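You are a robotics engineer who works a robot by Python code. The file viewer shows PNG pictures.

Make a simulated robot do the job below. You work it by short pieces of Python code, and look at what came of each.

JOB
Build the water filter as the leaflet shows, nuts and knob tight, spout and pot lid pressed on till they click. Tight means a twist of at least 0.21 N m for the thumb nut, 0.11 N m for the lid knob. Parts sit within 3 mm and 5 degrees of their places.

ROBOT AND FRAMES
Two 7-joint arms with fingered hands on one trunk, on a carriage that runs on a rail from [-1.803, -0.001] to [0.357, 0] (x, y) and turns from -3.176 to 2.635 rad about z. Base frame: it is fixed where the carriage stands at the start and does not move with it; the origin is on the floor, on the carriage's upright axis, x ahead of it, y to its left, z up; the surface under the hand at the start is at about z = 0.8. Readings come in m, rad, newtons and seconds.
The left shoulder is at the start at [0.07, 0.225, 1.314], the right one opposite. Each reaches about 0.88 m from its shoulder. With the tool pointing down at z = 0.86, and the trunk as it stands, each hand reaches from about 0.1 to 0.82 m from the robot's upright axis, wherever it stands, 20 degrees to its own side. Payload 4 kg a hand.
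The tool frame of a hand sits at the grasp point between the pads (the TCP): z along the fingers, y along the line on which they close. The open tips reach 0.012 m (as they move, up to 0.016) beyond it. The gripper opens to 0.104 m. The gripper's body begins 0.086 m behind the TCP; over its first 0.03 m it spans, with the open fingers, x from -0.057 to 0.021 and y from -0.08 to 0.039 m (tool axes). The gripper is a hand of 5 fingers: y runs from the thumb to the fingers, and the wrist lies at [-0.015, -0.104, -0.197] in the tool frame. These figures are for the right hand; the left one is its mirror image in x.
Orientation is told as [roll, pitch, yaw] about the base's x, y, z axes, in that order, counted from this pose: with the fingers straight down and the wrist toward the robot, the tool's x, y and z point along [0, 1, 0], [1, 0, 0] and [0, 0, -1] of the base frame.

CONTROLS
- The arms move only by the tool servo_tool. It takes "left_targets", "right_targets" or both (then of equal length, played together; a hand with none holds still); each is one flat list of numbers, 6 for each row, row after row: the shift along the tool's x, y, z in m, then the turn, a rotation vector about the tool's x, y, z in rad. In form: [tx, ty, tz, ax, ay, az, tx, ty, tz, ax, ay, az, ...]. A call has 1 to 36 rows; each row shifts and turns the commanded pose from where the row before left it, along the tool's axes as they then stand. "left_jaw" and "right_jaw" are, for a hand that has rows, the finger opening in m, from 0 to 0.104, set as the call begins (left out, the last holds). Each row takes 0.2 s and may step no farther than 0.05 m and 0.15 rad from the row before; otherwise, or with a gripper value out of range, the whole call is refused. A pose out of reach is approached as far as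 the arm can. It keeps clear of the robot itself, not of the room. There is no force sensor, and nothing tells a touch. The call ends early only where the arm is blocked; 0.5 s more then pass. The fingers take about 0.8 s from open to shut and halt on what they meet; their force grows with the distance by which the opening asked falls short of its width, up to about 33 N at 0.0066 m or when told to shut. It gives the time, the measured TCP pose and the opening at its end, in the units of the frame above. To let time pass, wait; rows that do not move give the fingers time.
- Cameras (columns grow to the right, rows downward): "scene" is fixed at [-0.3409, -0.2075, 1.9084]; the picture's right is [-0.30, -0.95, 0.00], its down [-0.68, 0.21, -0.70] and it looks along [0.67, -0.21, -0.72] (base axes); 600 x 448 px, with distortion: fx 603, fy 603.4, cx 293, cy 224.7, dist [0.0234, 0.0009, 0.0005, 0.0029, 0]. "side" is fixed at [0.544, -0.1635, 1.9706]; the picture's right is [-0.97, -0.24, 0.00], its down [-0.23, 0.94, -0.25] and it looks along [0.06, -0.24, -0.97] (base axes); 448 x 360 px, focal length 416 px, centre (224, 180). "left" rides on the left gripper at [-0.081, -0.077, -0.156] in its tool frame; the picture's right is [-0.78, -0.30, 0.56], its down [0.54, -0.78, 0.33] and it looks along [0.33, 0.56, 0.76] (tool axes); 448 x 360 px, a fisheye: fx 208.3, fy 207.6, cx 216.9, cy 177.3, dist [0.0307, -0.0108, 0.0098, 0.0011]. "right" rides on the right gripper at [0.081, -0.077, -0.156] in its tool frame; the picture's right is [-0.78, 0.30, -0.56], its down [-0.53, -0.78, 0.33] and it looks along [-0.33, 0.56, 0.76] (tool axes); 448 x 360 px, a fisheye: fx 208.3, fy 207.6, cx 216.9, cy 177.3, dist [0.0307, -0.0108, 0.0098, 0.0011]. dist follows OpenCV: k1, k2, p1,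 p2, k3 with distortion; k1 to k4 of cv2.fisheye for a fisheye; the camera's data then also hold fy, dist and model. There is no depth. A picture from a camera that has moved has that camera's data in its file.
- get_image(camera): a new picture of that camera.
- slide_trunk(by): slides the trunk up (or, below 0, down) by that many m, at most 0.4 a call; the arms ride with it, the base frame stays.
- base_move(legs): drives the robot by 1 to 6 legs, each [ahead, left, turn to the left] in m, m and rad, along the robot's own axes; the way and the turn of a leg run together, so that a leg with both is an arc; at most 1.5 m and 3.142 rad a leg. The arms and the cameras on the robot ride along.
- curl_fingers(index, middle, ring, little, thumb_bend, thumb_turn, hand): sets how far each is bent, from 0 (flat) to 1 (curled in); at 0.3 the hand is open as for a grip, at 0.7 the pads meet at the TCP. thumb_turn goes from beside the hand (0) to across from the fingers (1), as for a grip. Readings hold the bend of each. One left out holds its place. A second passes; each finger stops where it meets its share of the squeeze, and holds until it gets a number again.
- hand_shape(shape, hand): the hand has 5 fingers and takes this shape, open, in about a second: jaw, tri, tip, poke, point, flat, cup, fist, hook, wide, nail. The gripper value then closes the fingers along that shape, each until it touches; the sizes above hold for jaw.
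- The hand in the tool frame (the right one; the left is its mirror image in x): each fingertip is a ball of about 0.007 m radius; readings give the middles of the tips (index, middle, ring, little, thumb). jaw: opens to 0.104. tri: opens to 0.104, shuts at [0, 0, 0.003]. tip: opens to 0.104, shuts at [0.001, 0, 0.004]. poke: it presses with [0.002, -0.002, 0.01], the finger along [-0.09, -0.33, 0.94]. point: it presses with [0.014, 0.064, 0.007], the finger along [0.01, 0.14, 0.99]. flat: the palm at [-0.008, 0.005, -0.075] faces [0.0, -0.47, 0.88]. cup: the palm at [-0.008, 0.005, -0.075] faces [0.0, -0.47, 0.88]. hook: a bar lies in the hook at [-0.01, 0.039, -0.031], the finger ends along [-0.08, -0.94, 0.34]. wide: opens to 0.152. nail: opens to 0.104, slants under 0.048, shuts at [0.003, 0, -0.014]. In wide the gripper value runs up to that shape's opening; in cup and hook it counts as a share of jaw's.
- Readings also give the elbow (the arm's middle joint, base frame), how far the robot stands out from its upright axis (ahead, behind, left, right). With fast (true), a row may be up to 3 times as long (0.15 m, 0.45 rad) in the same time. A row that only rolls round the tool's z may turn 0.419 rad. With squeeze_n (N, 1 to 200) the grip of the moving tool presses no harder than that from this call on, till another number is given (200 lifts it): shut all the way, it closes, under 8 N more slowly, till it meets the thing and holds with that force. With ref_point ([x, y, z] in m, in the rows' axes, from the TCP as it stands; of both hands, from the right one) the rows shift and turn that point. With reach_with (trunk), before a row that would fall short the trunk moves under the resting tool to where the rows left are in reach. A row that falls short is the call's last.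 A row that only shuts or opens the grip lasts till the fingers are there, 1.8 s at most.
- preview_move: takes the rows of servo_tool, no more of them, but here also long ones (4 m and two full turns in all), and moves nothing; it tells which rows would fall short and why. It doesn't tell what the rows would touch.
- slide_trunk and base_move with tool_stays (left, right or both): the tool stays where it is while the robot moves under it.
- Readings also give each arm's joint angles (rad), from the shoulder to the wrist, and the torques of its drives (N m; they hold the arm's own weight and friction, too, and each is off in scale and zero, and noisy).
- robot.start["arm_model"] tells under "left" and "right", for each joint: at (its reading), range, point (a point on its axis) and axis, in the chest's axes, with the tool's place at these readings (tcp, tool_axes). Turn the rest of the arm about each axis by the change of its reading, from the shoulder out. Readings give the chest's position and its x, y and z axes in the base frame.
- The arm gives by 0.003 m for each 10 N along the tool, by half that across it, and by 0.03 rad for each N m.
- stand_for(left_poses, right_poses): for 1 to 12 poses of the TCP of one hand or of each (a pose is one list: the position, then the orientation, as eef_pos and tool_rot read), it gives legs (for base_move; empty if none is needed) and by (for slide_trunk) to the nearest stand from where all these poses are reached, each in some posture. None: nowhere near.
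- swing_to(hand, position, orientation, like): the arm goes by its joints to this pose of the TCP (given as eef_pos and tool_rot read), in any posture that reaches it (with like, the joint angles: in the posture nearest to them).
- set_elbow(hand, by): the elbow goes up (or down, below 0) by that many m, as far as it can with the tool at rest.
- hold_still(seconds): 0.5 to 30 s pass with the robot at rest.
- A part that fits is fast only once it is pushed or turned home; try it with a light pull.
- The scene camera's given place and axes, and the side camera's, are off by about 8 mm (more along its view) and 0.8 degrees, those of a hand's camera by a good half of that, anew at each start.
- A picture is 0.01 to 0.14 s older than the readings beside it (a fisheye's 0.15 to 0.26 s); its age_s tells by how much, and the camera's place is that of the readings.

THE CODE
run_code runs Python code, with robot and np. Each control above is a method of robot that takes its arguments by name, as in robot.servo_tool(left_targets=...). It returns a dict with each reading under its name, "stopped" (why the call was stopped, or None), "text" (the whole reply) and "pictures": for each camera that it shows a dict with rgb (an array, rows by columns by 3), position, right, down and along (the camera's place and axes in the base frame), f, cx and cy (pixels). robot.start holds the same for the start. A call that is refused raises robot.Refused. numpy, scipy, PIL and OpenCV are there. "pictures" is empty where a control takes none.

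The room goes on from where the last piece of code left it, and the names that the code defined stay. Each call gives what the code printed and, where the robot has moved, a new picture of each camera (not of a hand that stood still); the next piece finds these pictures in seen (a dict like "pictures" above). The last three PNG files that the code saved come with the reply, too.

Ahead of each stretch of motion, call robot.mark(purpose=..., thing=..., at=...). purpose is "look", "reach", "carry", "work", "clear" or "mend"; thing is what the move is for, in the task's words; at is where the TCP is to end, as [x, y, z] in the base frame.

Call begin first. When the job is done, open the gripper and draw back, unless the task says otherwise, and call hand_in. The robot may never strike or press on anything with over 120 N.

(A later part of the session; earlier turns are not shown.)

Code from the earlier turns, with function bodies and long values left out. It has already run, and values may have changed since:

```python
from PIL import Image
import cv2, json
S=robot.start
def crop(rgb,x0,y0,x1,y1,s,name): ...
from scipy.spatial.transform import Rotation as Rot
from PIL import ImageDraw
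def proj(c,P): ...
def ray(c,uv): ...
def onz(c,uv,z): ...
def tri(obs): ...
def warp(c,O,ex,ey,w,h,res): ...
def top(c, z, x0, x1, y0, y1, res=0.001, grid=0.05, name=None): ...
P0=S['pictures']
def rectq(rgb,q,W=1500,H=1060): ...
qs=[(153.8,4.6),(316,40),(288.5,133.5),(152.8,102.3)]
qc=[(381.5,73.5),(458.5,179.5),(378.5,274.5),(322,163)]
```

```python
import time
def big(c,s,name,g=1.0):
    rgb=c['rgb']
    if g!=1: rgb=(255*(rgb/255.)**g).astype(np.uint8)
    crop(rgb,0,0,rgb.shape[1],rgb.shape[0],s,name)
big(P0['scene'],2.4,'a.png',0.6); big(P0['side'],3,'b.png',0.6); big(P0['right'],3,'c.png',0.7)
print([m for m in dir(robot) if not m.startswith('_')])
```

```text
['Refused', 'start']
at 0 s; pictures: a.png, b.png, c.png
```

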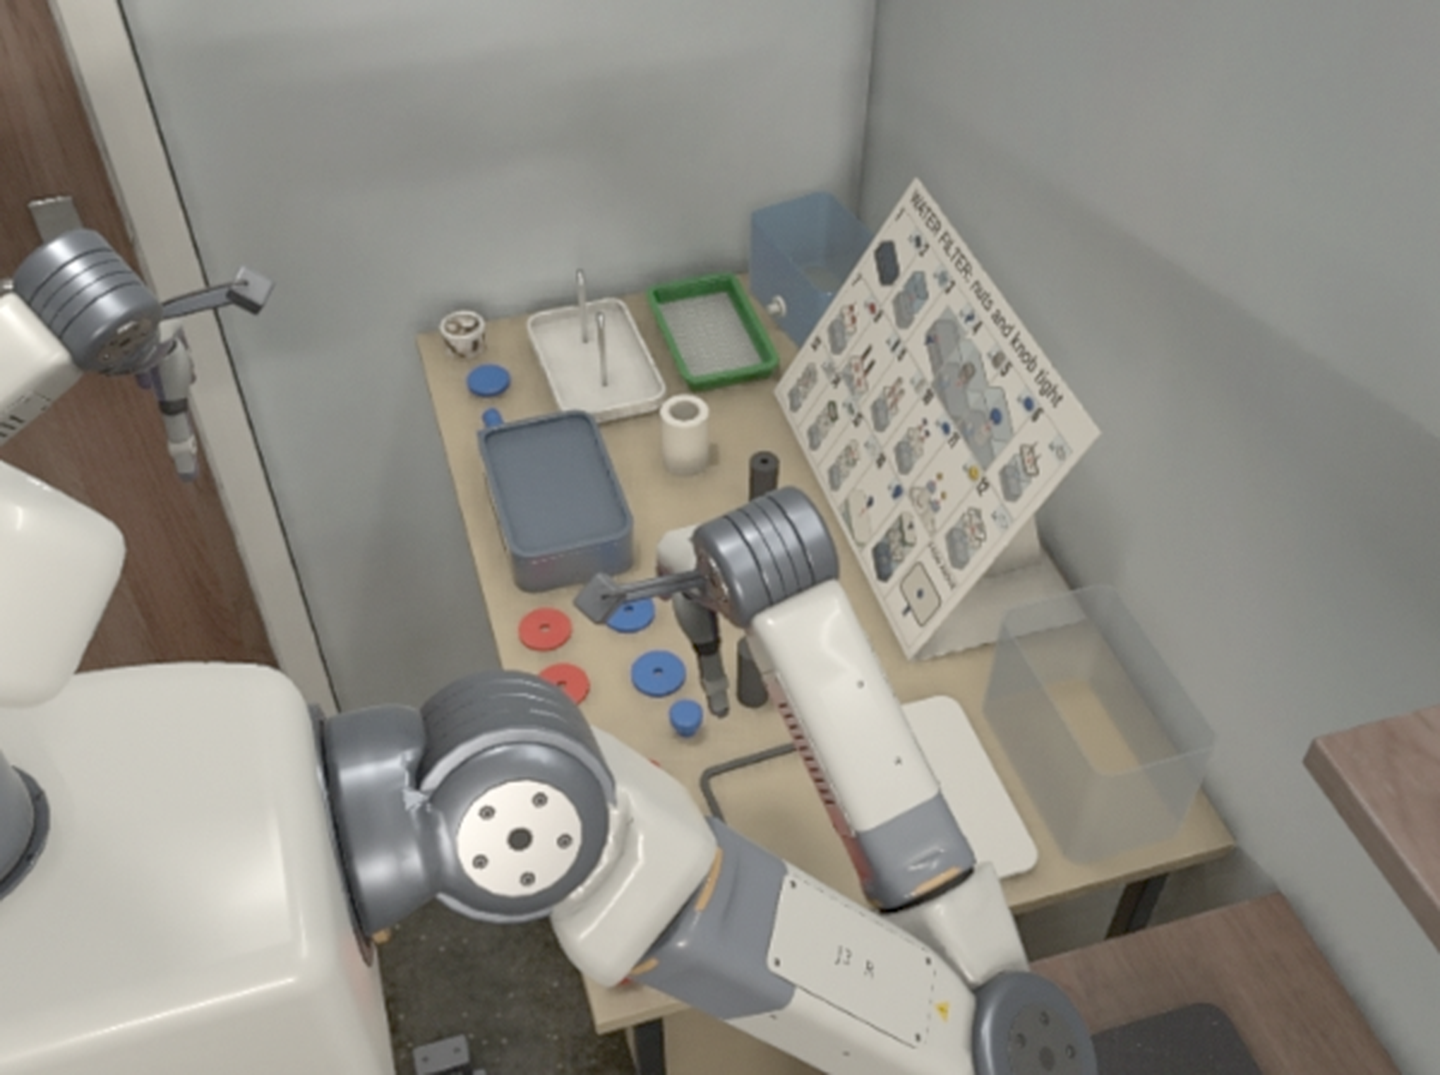

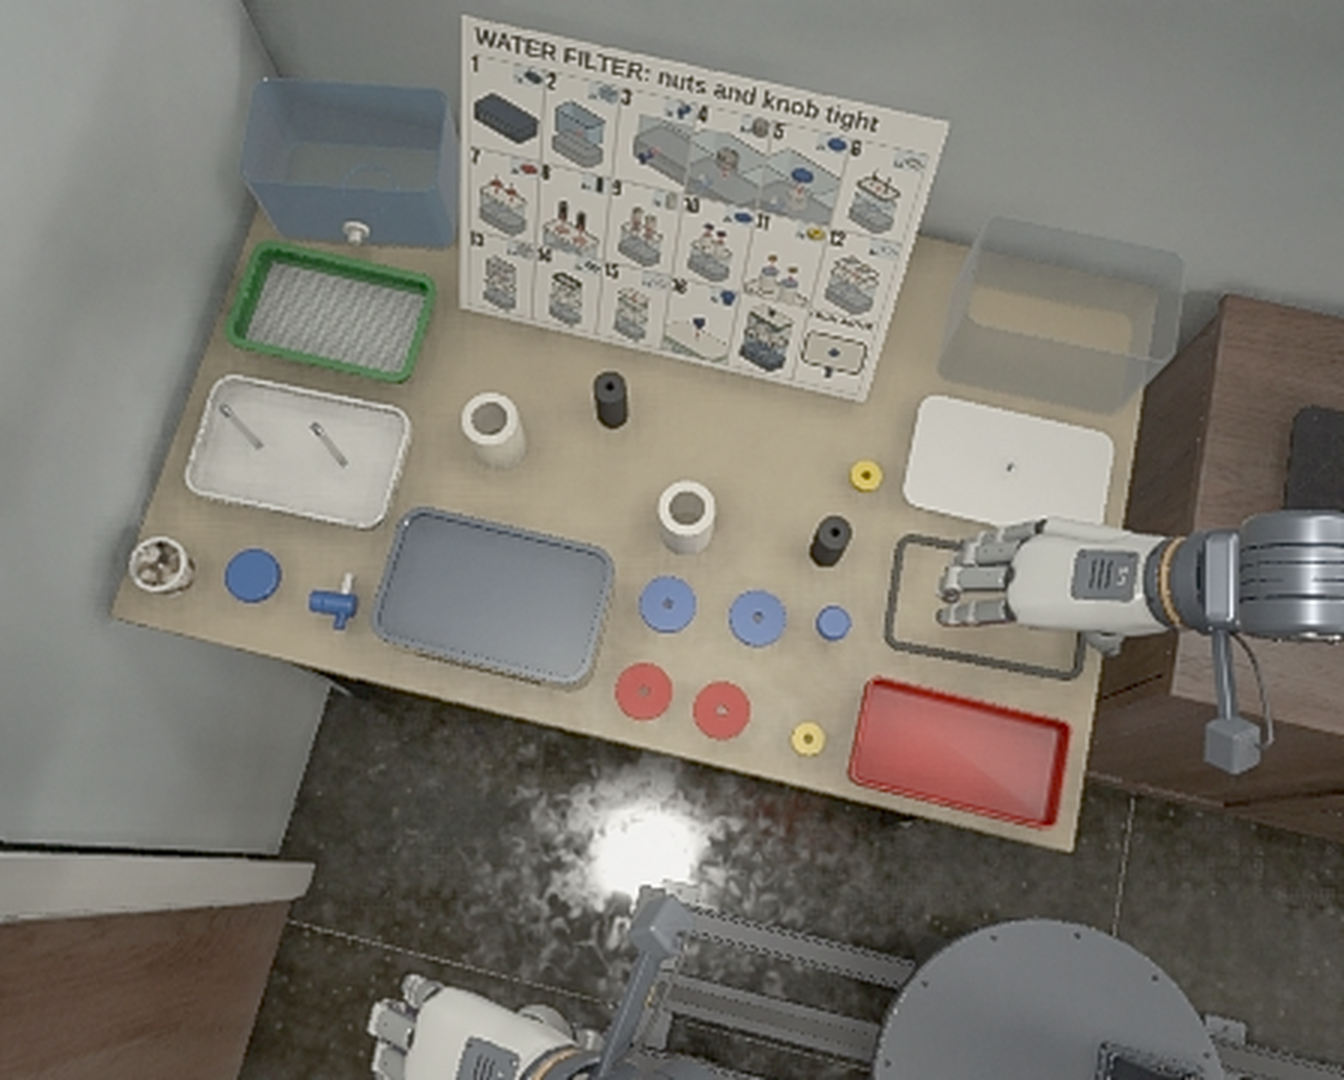

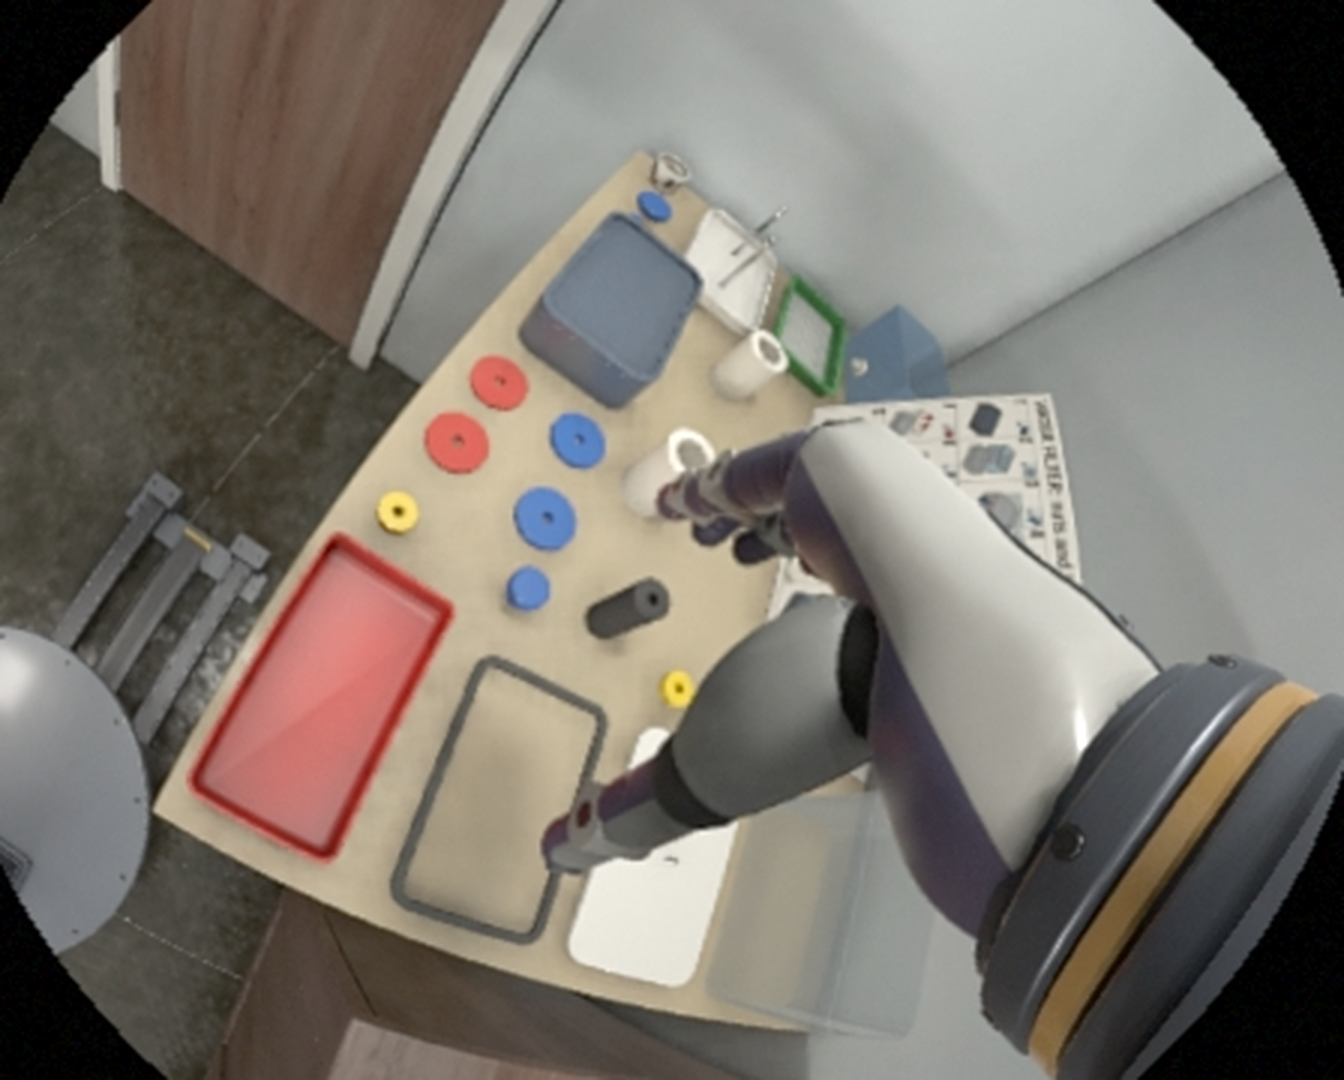

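```python
from scipy.optimize import least_squares
np.set_printoptions(precision=4,suppress=True,linewidth=160)
AM=S['arm_model']
R0=np.array([[0,1,0],[1,0,0],[0,0,-1.]]).T
def Rof(rpy): return Rot.from_euler('xyz',rpy).as_matrix()@R0
def rpyof(R): return Rot.from_matrix(R@R0.T).as_euler('xyz')
def Rz(a): return Rot.from_rotvec([0,0,a]).as_matrix()
def Rx(a): return Rot.from_rotvec([a,0,0]).as_matrix()
def Ry(a): return Rot.from_rotvec([0,a,0]).as_matrix()
def rod(a,t):
    K=np.array([[0,-a[2],a[1]],[a[2],0,-a[0]],[-a[1],a[0],0]]); return np.eye(3)+np.sin(t)*K+(1-np.cos(t))*K@K
AMn={}
for h in AM:
    m=AM[h]; ax=np.array(m['axis']); ax/=np.linalg.norm(ax,axis=1)[:,None]
    U,_,V=np.linalg.svd(np.array(m['tool_axes']).T)
    AMn[h]=dict(at=np.array(m['at']),rng=np.array(m['range']),pt=np.array(m['point']),ax=ax,tcp=np.array(m['tcp']),R=U@V)
def fk(h,q,st=None):
    m=AMn[h]; R=np.eye(3); t=np.zeros(3)
    if st is not None: R=Rz(st[1]); t=np.array([st[0],0,st[2]])
    pts=[];axs=[]
    for i in range(7):
        pts.append(R@m['pt'][i]+t); axs.append(R@m['ax'][i])
        Ri=rod(m['ax'][i],q[i]-m['at'][i]); t=t+R@(m['pt'][i]-Ri@m['pt'][i]); R=R@Ri
    return R@m['tcp']+t,R@m['R'],np.array(pts),np.array(axs)
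def rv(R): return Rot.from_matrix(R).as_rotvec()
def ik(h,p,R,st,q0,it=60,margin=0.05,center=0.0):
    m=AMn[h]; q=np.array(q0,float); lo=m['rng'][:,0]+margin; hi=m['rng'][:,1]-margin; q=np.clip(q,lo,hi)
    for k in range(it):
        pp,RR,pts,axs=fk(h,q,st); e=np.r_[p-pp,0.2*rv(R@RR.T)]
        if np.linalg.norm(e)<2e-4 and (center==0 or k>15): break
        J=np.vstack([np.cross(axs,pp-pts).T,0.2*axs.T]); W=np.ones(7)
        for _ in range(3):
            Jw=J*W; Ji=Jw.T@np.linalg.inv(Jw@Jw.T+1e-4*np.eye(6)); dq=Ji@e
            if center:
                u=(q-(lo+hi)/2)/((hi-lo)/2); dq+=W*((np.eye(7)-Ji@Jw)@(-center*u**3))
            bad=((q<=lo+1e-6)&(dq<0))|((q>=hi-1e-6)&(dq>0))
            if not bad.any(): break
            W[bad]=0
        q=np.clip(q+dq*min(1,0.3/(np.abs(dq).max()+1e-9)),lo,hi)
    pp,RR,pts,axs=fk(h,q,st)
    return q,np.linalg.norm(p-pp),np.linalg.norm(rv(R@RR.T)),pts
qL0=np.array(S['left_joint angles']); qR0=np.array(S['right_joint angles'])
print(fk('left',qL0,(0,0,1.3143))[0],fk('right',qR0,(0,0,1.3143))[0])
for r in [0,0.2,0.35,0.5]:
  for pt in [0,0.2]:
    R=Ry(-r)@Rx(-pt)@Rof([0,0,-np.pi/2])
    p=np.array([1.01,-0.75,0.895])
    print(r,pt,'wrist',p+R@[0.015,-0.104,-0.197], robot.stand_for(left_poses=[list(p)+list(rpyof(R))]))
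```

```text
[ 0.6226 -0.0519  1.1325] [ 0.3258 -0.3951  1.0723]
0 0 wrist [ 1.025 -0.646  1.092] {'stopped': None, 'text': 'legs: None\nby: None', 'legs': None, 'by': None, 'pictures': {}}
0 0.2 wrist [ 1.025  -0.6089  1.0674] {'stopped': None, 'text': 'legs: None\nby: None', 'legs': None, 'by': None, 'pictures': {}}
0.2 0 wrist [ 0.9856 -0.646   1.0911] {'stopped': None, 'text': 'legs: None\nby: None', 'legs': None, 'by': None, 'pictures': {}}
0.2 0.2 wrist [ 0.9904 -0.6089  1.067 ] {'stopped': None, 'text': 'legs: None\nby: None', 'legs': None, 'by': None, 'pictures': {}}
0.35 0 wrist [ 0.9565 -0.646   1.0852] {'stopped': None, 'text': 'legs: None\nby: None', 'legs': None, 'by': None, 'pictures': {}}
0.35 0.2 wrist [ 0.965  -0.6089  1.0621] {'stopped': None, 'text': 'legs: None\nby: None', 'legs': None, 'by': None, 'pictures': {}}
0.5 0 wrist [ 0.9287 -0.646   1.0751] {'stopped': None, 'text': 'legs: None\nby: None', 'legs': None, 'by': None, 'pictures': {}}
0.5 0.2 wrist [ 0.9405 -0.6089  1.0535] {'stopped': None, 'text': 'legs: None\nby: None', 'legs': None, 'by': None, 'pictures': {}}
at 0 s; pictures: scene, side
```

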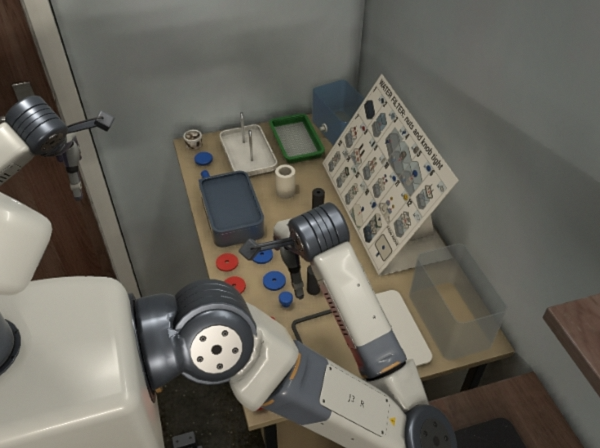

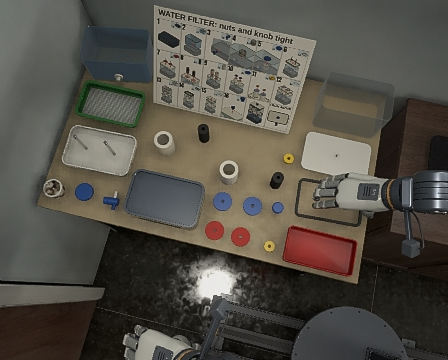

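```python
rng=np.random.default_rng(0)
def ikm(h,p,R,st,seeds=None,n=4):
    best=None
    seeds=list(seeds or [])+[qL0 if h=='left' else qL0*np.array([1,1,-1,1,-1,1,-1])]+[rng.uniform(AMn[h]['rng'][:,0]*.6,AMn[h]['rng'][:,1]*.6) for _ in range(n)]
    for s in seeds:
        r=ik(h,p,R,st,s)
        if best is None or r[1]+.2*r[2]<best[1]+.2*best[2]: best=r
        if r[1]+.2*r[2]<1e-3: break
    return best
p=np.array([1.01,-0.75,0.895])
for hd in [-1.4,-1.57,-1.8,-2.0]:
  for zt in [1.314,1.2,1.1]:
    out=[]
    for r,pt in [(0,0),(0.35,0),(0.5,0),(0.35,0.2),(0.5,0.2),(0.7,0)]:
        R=Ry(-r)@Rx(-pt)@Rof([0,0,-np.pi/2])
        b=ikm('left',p,R,(0.357,hd,zt),n=1); out.append('%.3f/%.2f'%(b[1]+.2*b[2],b[0][3]))
    print(hd,zt,out)
```

```text
-1.4 1.314 ['0.134/0.08', '0.135/0.28', '0.100/0.26', '0.087/0.25', '0.074/0.22', '0.095/0.19']
-1.4 1.2 ['0.116/0.38', '0.085/0.38', '0.062/0.38', '0.052/0.35', '0.040/0.29', '0.055/0.31']
-1.4 1.1 ['0.096/0.08', '0.062/0.08', '0.053/0.38', '0.041/0.38', '0.018/0.12', '0.028/0.08']
-1.57 1.314 ['0.116/0.38', '0.075/0.08', '0.062/0.11', '0.052/0.08', '0.044/0.24', '0.049/0.08']
-1.57 1.2 ['0.081/0.08', '0.043/0.08', '0.027/0.08', '0.083/0.08', '0.002/0.12', '0.011/0.10']
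-1.57 1.1 ['0.068/0.09', '0.028/0.08', '0.012/0.11', '0.001/0.12', '0.000/0.51', '0.000/0.36']
-1.8 1.314 ['0.096/0.38', '0.052/0.36', '0.037/0.38', '0.029/0.08', '0.013/0.17', '0.016/0.11']
-1.8 1.2 ['0.053/0.08', '0.008/0.15', '0.000/0.41', '0.000/0.50', '0.000/0.67', '0.000/0.63']
-1.8 1.1 ['0.046/0.09', '0.000/0.29', '0.000/0.59', '0.000/0.68', '0.000/0.82', '0.000/0.79']
-2.0 1.314 ['0.088/0.38', '0.068/0.08', '0.014/0.20', '0.018/0.08', '0.001/0.12', '0.000/0.23']
-2.0 1.2 ['0.047/0.28', '0.000/0.35', '0.000/0.62', '0.000/0.63', '0.000/0.78', '0.000/0.79']
-2.0 1.1 ['0.051/0.08', '0.000/0.54', '0.000/0.75', '0.000/0.78', '0.000/0.91', '0.000/0.92']
at 0 s; pictures: none, as the robot has not moved
```

```python
print('cabinet corner',tri([(P0['side'],(408,98)),(P0['scene'],(534,372))]))
for z in [1.3,1.4,1.5,1.6]: print('shelf corner',z,onz(P0['scene'],(546,310),z))
print('wall/floor',onz(P0['side'],(93,283),0.0),onz(P0['side'],(110,230),0.0))
LOG=[]
class St: pass
cur=St(); cur.r=S
def state(r=None):
    r=r or cur.r
    return (r['robot x, y, heading'][0],r['robot x, y, heading'][2],r['chest position'][2])
def pose(h,r=None):
    r=r or cur.r
    return np.array(r[h+'_eef_pos']),Rof(r[h+'_tool_rot'])
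def joints(h,r=None): return np.array((r or cur.r)[h+'_joint angles'])
def show(r=None,hs=('left','right')):
    r=r or cur.r
    print('t',r['time_s'],'stopped',r['stopped'],'base',r['robot x, y, heading'],'chest z',r['chest position'][2])
    for h in hs:
        print(' ',h,r[h+'_eef_pos'],r[h+'_tool_rot'],'w',r[h+'_gripper_width'],r[h+'_shape'],'q',r[h+'_joint angles'],'elb',r[h+'_elbow'],'tq',r[h+'_joint torques'])
def snap(tag,cams=('left','right','scene','side')):
    out={}
    for cn in cams:
        g=robot.get_image(camera=cn); c=dict(g['pictures'][cn]); c['name']=cn; c['tag']=tag; c['r']={k:v for k,v in cur.r.items() if k not in('pictures','text')}
        out[cn]=c
    PIC.setdefault(tag,{}).update(out); return out
PIC={'s0':{k:dict(v,name=k,tag='s0',r={a:b for a,b in S.items() if a not in('pictures','text')}) for k,v in P0.items()}}
w=-0.9; d=0.355
leg=[d*(w/2)/np.tan(w/2), -d*w/2, w]
robot.mark(purpose='reach',thing='lower tank',at=[0.75,-0.48,1.13])
cur.r=robot.base_move(legs=[leg]); show()
print(cur.r['text'][:1500])
```

```text
cabinet corner (array([ 0.133 , -0.852 ,  0.8118]), [array([ 1.8, -5. ]), array([-7. ,  3.5])])
shelf corner 1.3 [-0.0055 -0.6377  1.3   ]
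shelf corner 1.4 [-0.0607 -0.567   1.4   ]
shelf corner 1.5 [-0.1158 -0.4963  1.5   ]
shelf corner 1.6 [-0.1709 -0.4256  1.6   ]
wall/floor [ 1.1324 -0.0357  0.    ] [ 1.1312 -0.2872  0.    ]
t 2.9 stopped None base [0.3548, -0.0024, -0.907] chest z 1.3143
  left [0.6977, -0.5233, 1.1345] [0.0, 0.001, -0.908] w 0.1038 jaw q [1.26, 0.091, -1.101, 1.456, 0.583, -1.672, 1.068] elb [0.791, -0.1651, 1.2192] tq [19.52, -0.49, 5.49, 1.59, -0.62, 0.65, 0.23]
  right [0.2439, -0.4993, 1.0723] [0.003, 0.001, -0.906] w 0.1035 jaw q [-0.532, 0.719, 0.822, 2.51, 1.016, -1.541, 0.208] elb [-0.0339, -0.2496, 1.0977] tq [-0.29, 7.83, 5.34, 3.06, -0.1, 0.83, 0.2]
time_s: 2.9
left_eef_pos: [0.6977, -0.5233, 1.1345]
left_tool_rot: [0.0, 0.001, -0.908]
left_gripper_width: 0.1038
left_shape: jaw
left_bend: [0.3, 0.3, 0.3, 0.3, 0.3, 0.97]
left_fingertips: [[-0.0067, 0.0586, 0.003], [0.0111, 0.0585, 0.0046], [0.0284, 0.0593, 0.0005], [0.0435, 0.0574, -0.0192], [0.0, -0.059, 0.0018]]
left_joint angles: [1.26, 0.091, -1.101, 1.456, 0.583, -1.672, 1.068]
left_joint torques: [19.52, -0.49, 5.49, 1.59, -0.62, 0.65, 0.23]
left_elbow: [0.791, -0.1651, 1.2192]
right_eef_pos: [0.2439, -0.4993, 1.0723]
right_tool_rot: [0.003, 0.001, -0.906]
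right_gripper_width: 0.1035
right_shape: jaw
right_bend: [0.3, 0.3, 0.3, 0.3, 0.3, 0.97]
right_fingertips: [[0.0064, 0.058, 0.0026], [-0.0117, 0.0589, 0.0038], [-0.0286, 0.058, 0.0], [-0.044, 0.0568, -0.0182], [-0.0003, -0.0596, 0.0021]]
right_joint angles: [-0.532, 0.719, 0.822, 2.51, 1.016, -1.541, 0.208]
right_joint torques: [-0.29, 7.83, 5.34, 3.06, -0.1, 0.83, 0.2]
right_elbow: [-0.0339, -0.2496, 1.0977]
trunk travel left (down, up): [-0.81, 0.13]
robot x, y, heading: [0.3548, -0.0024, -0.907]
stands out: [0.698, 1.564, 0.309, 1.953]
chest position: [0.3559, -0.0004, 1.3143]
chest axes: [[0.6156, -0.7881, 0.0007], [0.7881, 0.6156, 0.0004], [-0.0007, 0.0003, 1.0]]
at 3 s; pictures: scene, right, left, side
```

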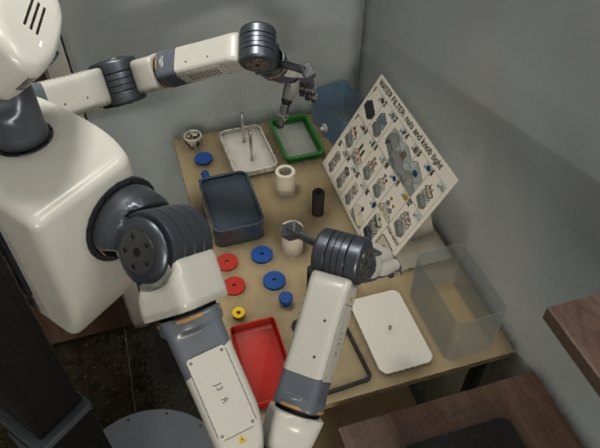

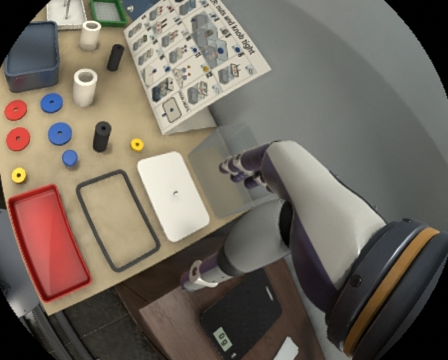

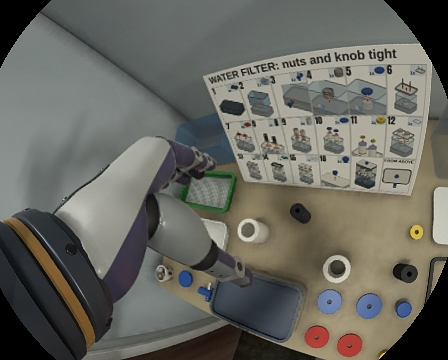

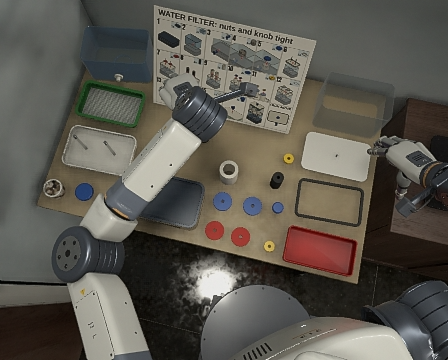

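```python
P1=snap('s1')
for k in ['left','right']:
    for T in ['s0','s1']:
        c=PIC[T][k]; p,R=pose(k,c['r']); print(k,T,R.T@(c['position']-p),R.T@c['right'],R.T@c['along'],c['age_s'])
big(P1['left'],3.4,'a.png',0.8); big(P1['right'],3.4,'b.png',0.8); big(PIC['s0']['left'],3.4,'c.png',0.8)
```

```text
left s0 [-0.0808 -0.0759 -0.1556] [-0.7754 -0.2975  0.5569] [0.3326 0.5572 0.7609] 0.233
left s1 [-0.0801 -0.078  -0.1542] [-0.7773 -0.2934  0.5564] [0.3357 0.5546 0.7614] 0.234
right s0 [ 0.0819 -0.0783 -0.1558] [-0.7752  0.2976 -0.557 ] [-0.3339  0.5556  0.7615] 0.172
right s1 [ 0.0805 -0.0771 -0.1549] [-0.775   0.2971 -0.5576] [-0.3344  0.556   0.7609] 0.173
at 3 s; pictures: a.png, b.png, c.png
```

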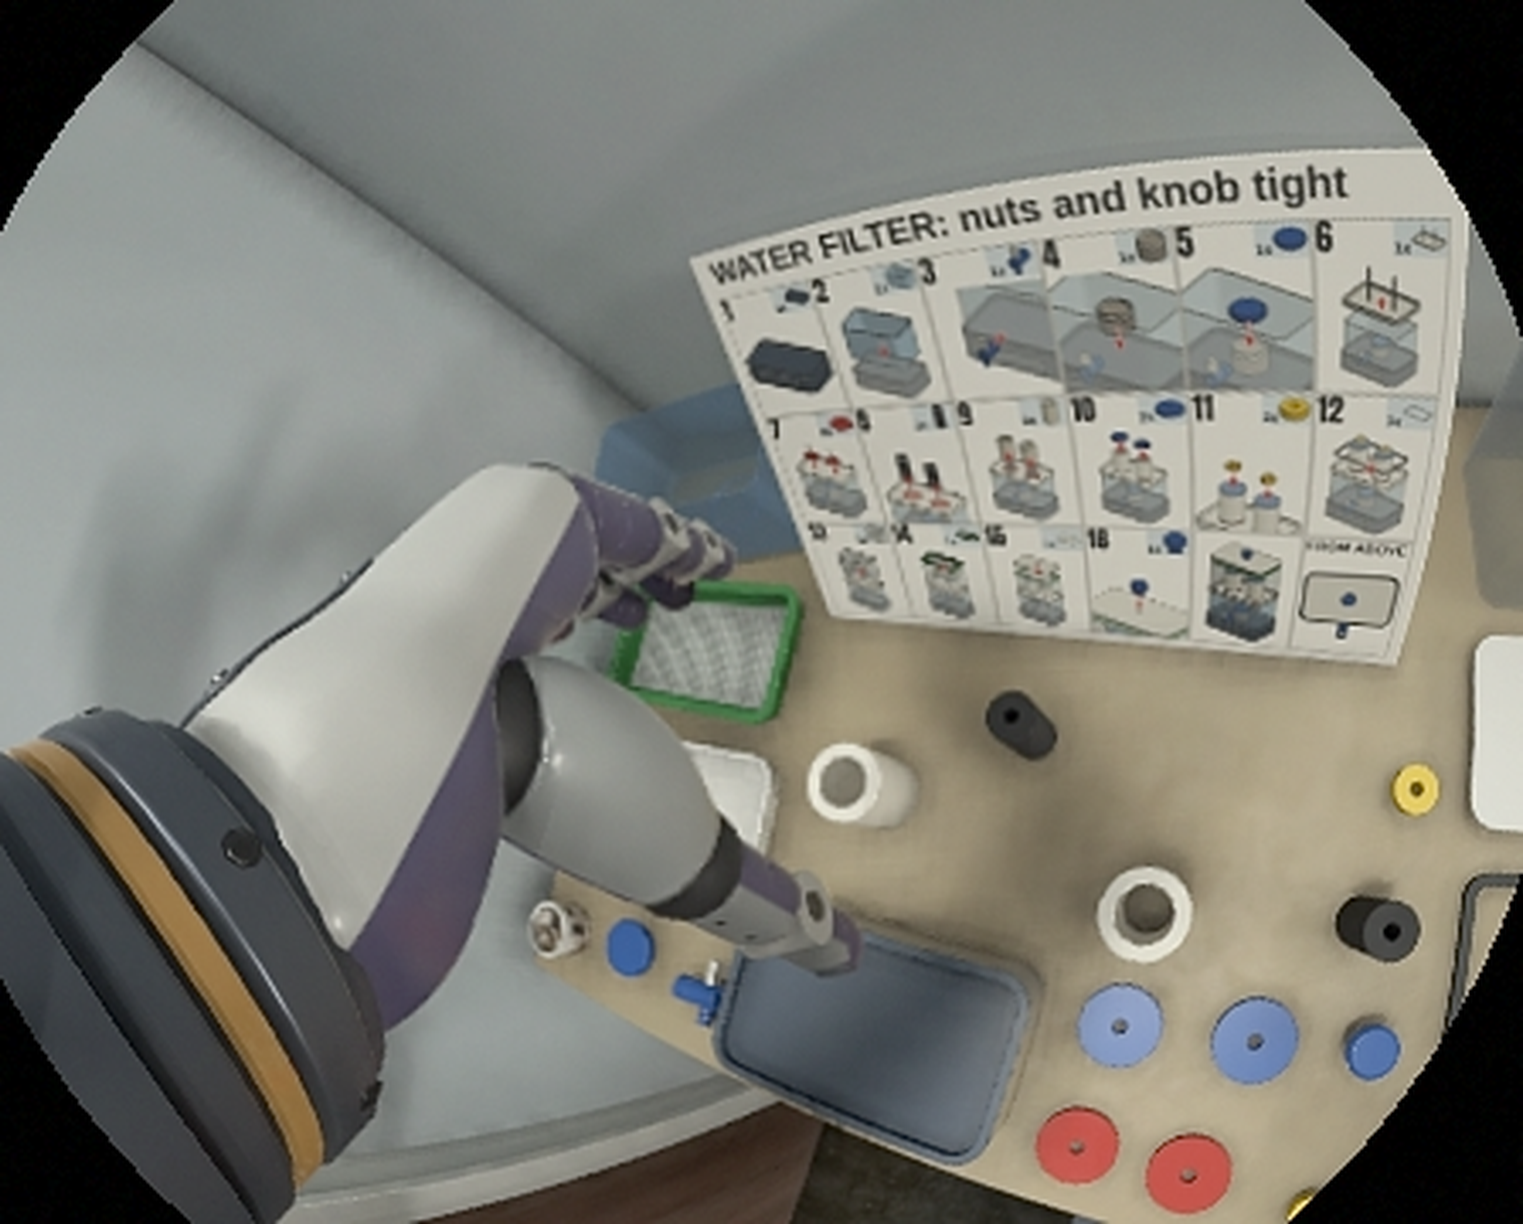

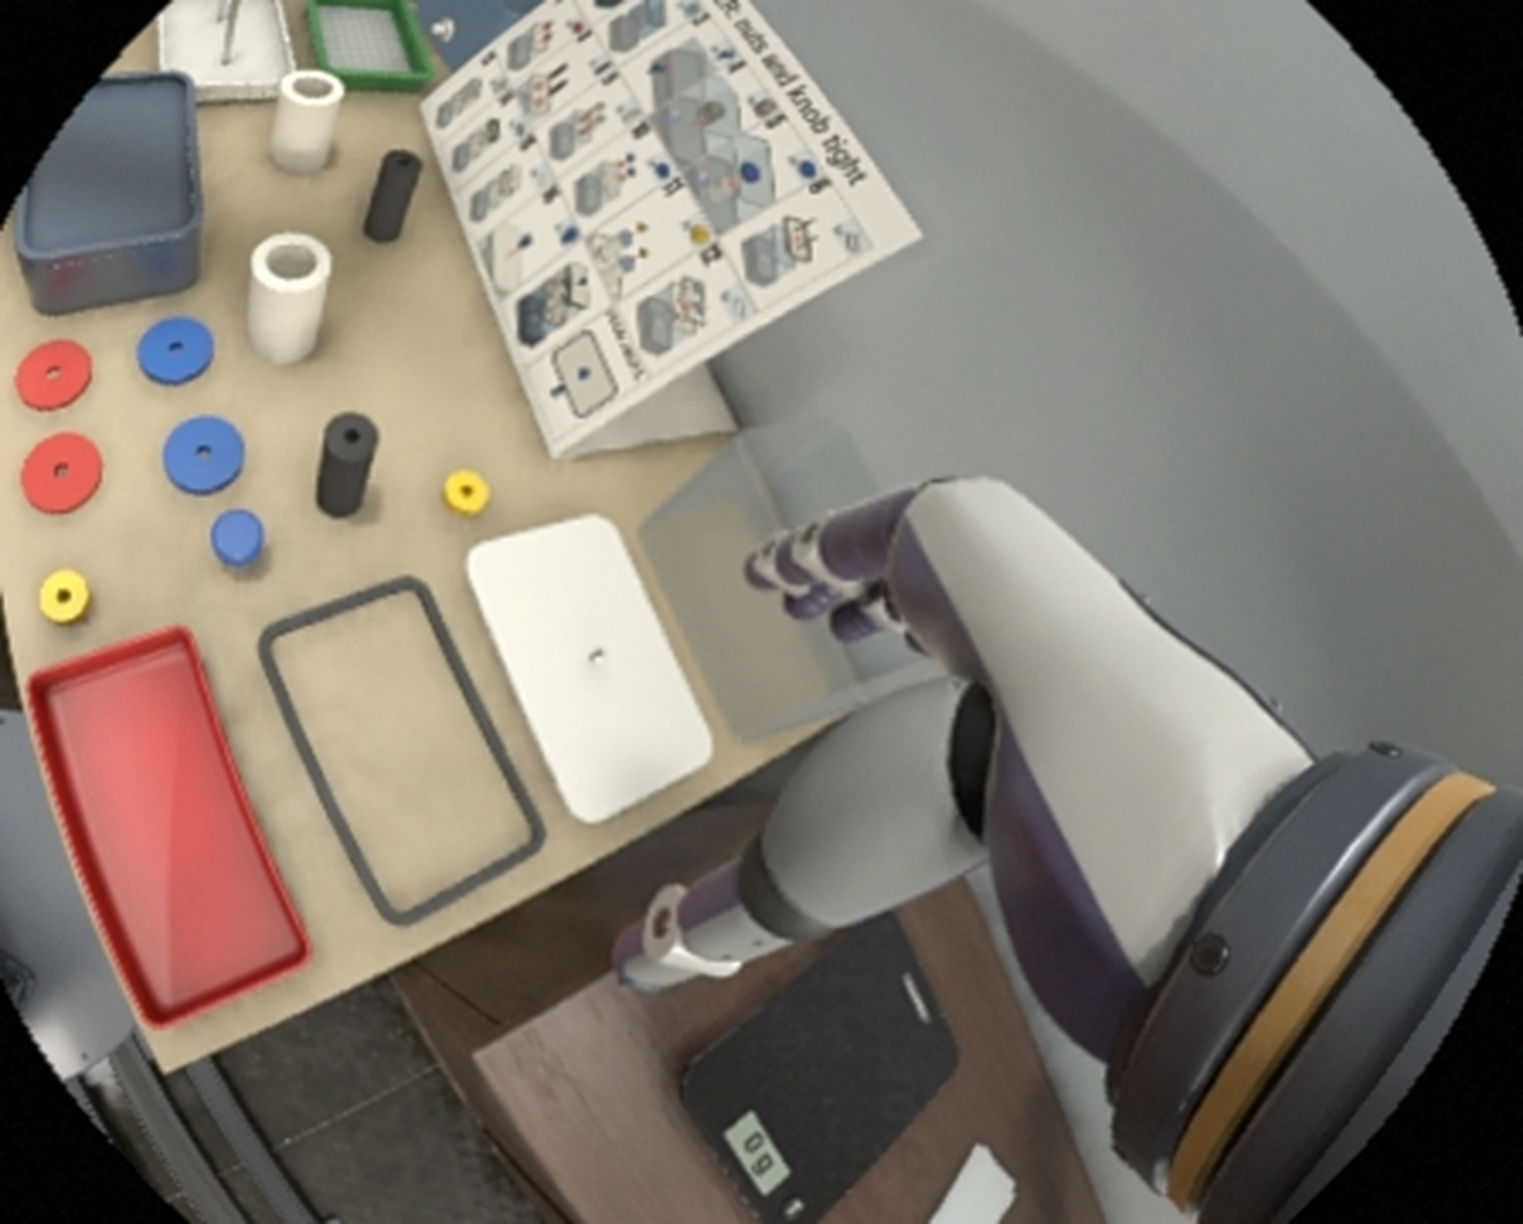

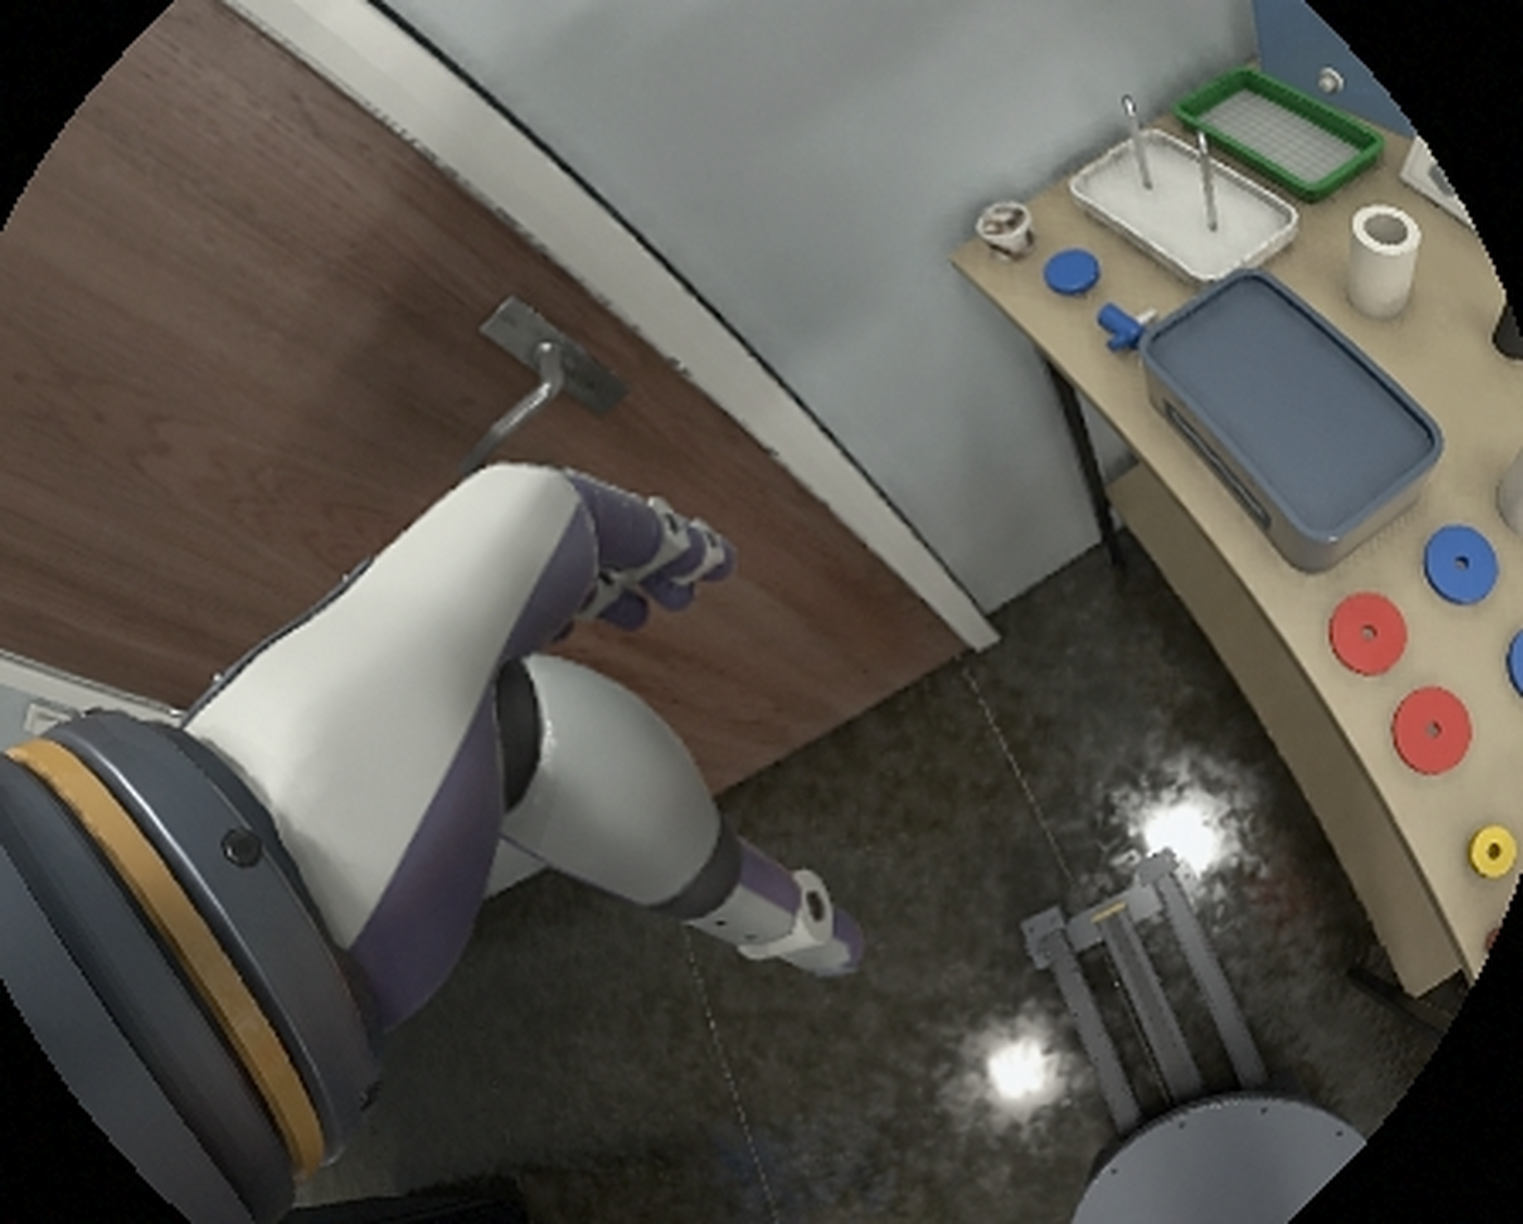

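```python
def Rc(c):
    U,_,V=np.linalg.svd(np.array([c['right'],c['down'],c['along']]).T); return U@V
for T in ['s0','s1']:
    a,b=PIC[T]['left'],PIC[T]['right']; print(Rc(a).T@(b['position']-a['position']),rv(Rc(a).T@Rc(b)))
man={('s1','left',3.4):dict(R1=(1077,1146),R2=(1189,1174),B1=(1120,1026),B2=(1255,1041),K=(1374,1052),N2=(1417,789),S2=(1146,914),S1=(843,784),C1=(1011,716),C2=(1391,932),PL=(631,948),TL=(690,259),BL=(832,617),BR=(1397,665)),
('s1','right',3.4):dict(R1=(54,374),R2=(61,471),B1=(176,347),B2=(204,452),K=(237,535),N1=(64,596),N2=(466,491),S2=(291,259),S1=(312,88),C1=(402,160),C2=(352,436),BL=(420,104),BR=(556,458),TR=(923,236)),
('s0','left',3.4):dict(R1=(1369,632),R2=(1433,729),B1=(1462,563),N1=(1494,851),S1=(1385,228),PL=(1072,270),rod1=(1128,99),rod2=(1203,134),T1=(951,259),BL=(1401,175)),
('s0','right',3):dict(R1=(500,382),R2=(458,441),B1=(579,439),B2=(547,517),K=(529,586),N1=(398,511),N2=(679,688),S1=(768,351),C2=(653,599),PL=(655,205),T2=(155,814),T1=(644,151),TL=(1050,394),BL=(814,408)),
('s0','side',3):dict(R1=(644,691),R2=(722,710),B1=(668,603),B2=(758,617),K=(834,622),N1=(808,739),N2=(866,475),S1=(489,417),S2=(687,508),C1=(610,386),C2=(834,532),PL=(252,575),T1=(110,616),T2=(1073,851),TL=(462,15),TR=(950,122),BR=(866,402),BL=(459,308)),
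('s0','scene',2.4):dict(R1=(545,628),B2=(658,671),K=(686,715),S1=(685,410),C1=(764,461),PL=(488,379),T1=(418,336),TL=(916,178),TR=(1102,432),BR=(909,659),BL=(773,393),rod1=(581,271),rod2=(602,314))}
OBS=[(T,cn,n,np.array(uv)/s-0.5) for (T,cn,s),d in man.items() for n,uv in d.items()]
CAL={k:np.zeros(6) for k in ['left','right','scene','side']}
def cor(c,cal=None,dv=None):
    x=(CAL if cal is None else cal)[c['name']]
    if dv is not None: x=x+dv
    R=Rc(c); d=dict(c); d['position']=c['position']+R@x[:3]; R2=R@Rot.from_rotvec(x[3:]).as_matrix()
    d['right'],d['down'],d['along']=R2.T; return d
def cam(T,cn): return cor(PIC[T][cn])
names=sorted({o[2] for o in OBS}); cn4=list(CAL)
X0=np.array([tri([(PIC[T][cn],uv) for T,cn,n,uv in OBS if n==nn])[0] for nn in names])
SIG={'left':np.r_[[.004]*3,[.007]*3],'right':np.r_[[.004]*3,[.007]*3],'scene':np.r_[.008,.008,.016,[.014]*3],'side':np.r_[.008,.008,.016,[.014]*3]}
def f(x):
    cal={k:x[6*i:6*i+6] for i,k in enumerate(cn4)}; X=x[24:].reshape(-1,3); cs={}
    r=[]
    for T,cn,n,uv in OBS:
        if (T,cn) not in cs: cs[T,cn]=cor(PIC[T][cn],cal)
        r+=list((proj(cs[T,cn],X[names.index(n)])-uv)/0.4)
    return np.r_[r,np.concatenate([cal[k]/SIG[k] for k in cn4])]
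s=least_squares(f,np.r_[np.zeros(24),X0.ravel()],loss='soft_l1',x_scale=0.01)
print('rms px',0.4*np.sqrt(np.mean(s.fun[:-24]**2)))
C=np.linalg.inv(s.jac.T@s.jac); sd=np.sqrt(np.diag(C))
for i,k in enumerate(cn4): CAL[k]=s.x[6*i:6*i+6]; print(k,CAL[k],sd[6*i:6*i+6])
PT={n:s.x[24+3*i:27+3*i] for i,n in enumerate(names)}
for i,n in enumerate(names): print(n,PT[n],sd[24+3*i:27+3*i])
for o,r in zip(OBS,s.fun[:-24].reshape(-1,2)*0.4):
    if np.abs(r).max()>0.7: print(o[:3],r)
```

```text
[ 0.263   0.1549 -0.1814] [-0.0028  0.7207 -1.1584]
[ 0.2638  0.1546 -0.1795] [-0.0002  0.7212 -1.156 ]
rms px 0.21899736367437062
left [-0.0005  0.002  -0.0001  0.0015 -0.0016  0.0025] [0.0029 0.0026 0.0031 0.0039 0.0035 0.0036]
right [ 0.0013 -0.0023  0.0008  0.0007  0.0059 -0.0073] [0.0021 0.0018 0.0023 0.0035 0.0029 0.0041]
scene [-0.0076  0.0029  0.0005 -0.0096 -0.0059 -0.0042] [0.0052 0.0053 0.0076 0.0037 0.0043 0.0039]
side [-0.0017 -0.001   0.0018  0.0054  0.0112  0.0052] [0.0053 0.0059 0.0065 0.005  0.0045 0.0047]
B1 [ 0.5969 -0.4024  0.8097] [0.0035 0.0021 0.0049]
B2 [ 0.5113 -0.4095  0.8103] [0.0028 0.0017 0.0049]
BL [ 0.8716 -0.6491  0.8104] [0.0061 0.0042 0.0053]
BR [ 0.4544 -0.6464  0.8106] [0.0027 0.0029 0.0052]
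C1 [ 0.6953 -0.5769  0.8783] [0.0043 0.0031 0.0046]
C2 [ 0.4622 -0.4891  0.8767] [0.0024 0.0018 0.0045]
K [ 0.4417 -0.4172  0.8281] [0.0023 0.0014 0.0049]
N1 [ 0.4422 -0.3084  0.8146] [0.0023 0.0014 0.005 ]
N2 [ 0.4395 -0.5698  0.8167] [0.0024 0.0023 0.005 ]
PL [ 0.9852 -0.3358  0.8152] [0.0068 0.0037 0.005 ]
R1 [ 0.5994 -0.3169  0.8069] [0.0035 0.002  0.0049]
R2 [ 0.5248 -0.3167  0.8073] [0.0029 0.0017 0.005 ]
S1 [ 0.7963 -0.5202  0.8765] [0.0051 0.0033 0.0045]
S2 [ 0.5973 -0.4792  0.8792] [0.0034 0.0023 0.0045]
T1 [ 1.1085 -0.2696  0.8009] [0.0083 0.0044 0.0057]
T2 [ 0.1816 -0.2681  0.7897] [0.0017 0.0012 0.0085]
TL [ 0.8702 -0.798   1.0677] [0.0059 0.0052 0.0037]
TR [ 0.4545 -0.7969  1.0667] [0.003  0.004  0.0035]
rod1 [ 1.02   -0.4618  0.9167] [0.0078 0.0044 0.0053]
rod2 [ 0.9341 -0.4652  0.9172] [0.0067 0.004  0.005 ]
('s1', 'right', 'BR') [-0.7281 -0.2638]
('s0', 'right', 'T1') [-1.1866  0.1629]
at 3 s; pictures: none, as the robot has not moved
```

```python
from scipy.ndimage import map_coordinates, gaussian_filter
def rrect(cx,cy,z,L,W,r,yaw=0,n=None,step=0.004):
    pts=[]
    cs=[(L/2-r,W/2-r,0),(-L/2+r,W/2-r,np.pi/2),(-L/2+r,-W/2+r,np.pi),(L/2-r,-W/2+r,1.5*np.pi)]
    ns=[30,18,30,18]
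    for i,(a,b,t0) in enumerate(cs):
        for t in np.linspace(t0,t0+np.pi/2,6): pts.append((a+r*np.cos(t),b+r*np.sin(t)))
        a2,b2,t2=cs[(i+1)%4]; p0=np.array(pts[-1]); p1=np.array([a2+r*np.cos(t2),b2+r*np.sin(t2)])
        for s in np.linspace(0,1,ns[i]+2)[1:-1]: pts.append(tuple(p0+(p1-p0)*s))
    P=np.c_[np.array(pts),np.zeros(len(pts))]@Rz(yaw).T
    return P+[cx,cy,z]
def circ(c,r,nrm=(0,0,1),n=48):
    nrm=np.array(nrm,float); nrm/=np.linalg.norm(nrm); a=np.array([1.,0,0]) if abs(nrm[0])<0.9 else np.array([0,1.,0])
    e1=a-nrm*(a@nrm); e1/=np.linalg.norm(e1); e2=np.cross(nrm,e1); t=np.linspace(0,2*np.pi,n,endpoint=False)
    return np.array(c)+r*(np.cos(t)[:,None]*e1+np.sin(t)[:,None]*e2)
COL=[(255,0,0),(0,255,0),(255,255,0),(0,255,255),(255,0,255),(255,128,0)]
def over(c,curves,box=None,s=None,g=0.8,name=None,pad=12,dots=False,size=900,stretch=False):
    H,W=c['rgb'].shape[:2]
    Q=[proj(c,np.atleast_2d(P)) for P in curves]
    if box is None:
        A=np.vstack(Q); box=(max(0,int(A[:,0].min()-pad)),max(0,int(A[:,1].min()-pad)),min(W,int(A[:,0].max()+pad)),min(H,int(A[:,1].max()+pad)))
    x0,y0,x1,y1=box
    if s is None: s=size/max(x1-x0,y1-y0)
    sub=c['rgb'][y0:y1,x0:x1].astype(float)
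    if stretch:
        lo,hi=np.percentile(sub,[1,99]); sub=np.clip((sub-lo)/(hi-lo),0,1)*255
    im=Image.fromarray((255*(sub/255.)**g).astype(np.uint8)).resize((int((x1-x0)*s),int((y1-y0)*s)),Image.BICUBIC); d=ImageDraw.Draw(im)
    for i,q in enumerate(Q):
        q=(q+0.5-[x0,y0])*s; col=COL[i%6]
        if len(q)==1: u,v=q[0]; d.line([u-5,v,u+5,v],fill=col); d.line([u,v-5,u,v+5],fill=col)
        else:
            for u,v in q: d.ellipse([u-1,v-1,u+1,v+1],fill=col)
    d.text((2,2),'%s %s %s s=%.2f'%(c.get('tag'),c.get('name'),box,s),fill=(255,255,255))
    if name: im.save(name)
    return im
def sheet(ims,name,cols=2):
    w=max(i.width for i in ims);h=max(i.height for i in ims); rows=(len(ims)+cols-1)//cols
    o=Image.new('RGB',(w*min(cols,len(ims)),h*rows))
    for k,i in enumerate(ims): o.paste(i,((k%cols)*w,(k//cols)*h))
    o.save(name)
cv=[rrect(1.005,-0.755,0.925,0.19,0.12,0.018),rrect(1.005,-0.755,0.803,0.19,0.12,0.018)]
sheet([over(cam(*k),cv,size=750,stretch=True) for k in [('s0','side'),('s0','scene'),('s1','left'),('s0','right')]],'a.png')
cv=[rrect(0.748,-0.363,0.875,0.2,0.13,0.02),rrect(0.748,-0.363,0.803,0.2,0.13,0.02)]
sheet([over(cam(*k),cv,size=750,stretch=True) for k in [('s0','side'),('s1','scene'),('s1','left'),('s0','left')]],'b.png')
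```

```text
at 3 s; pictures: a.png, b.png
```

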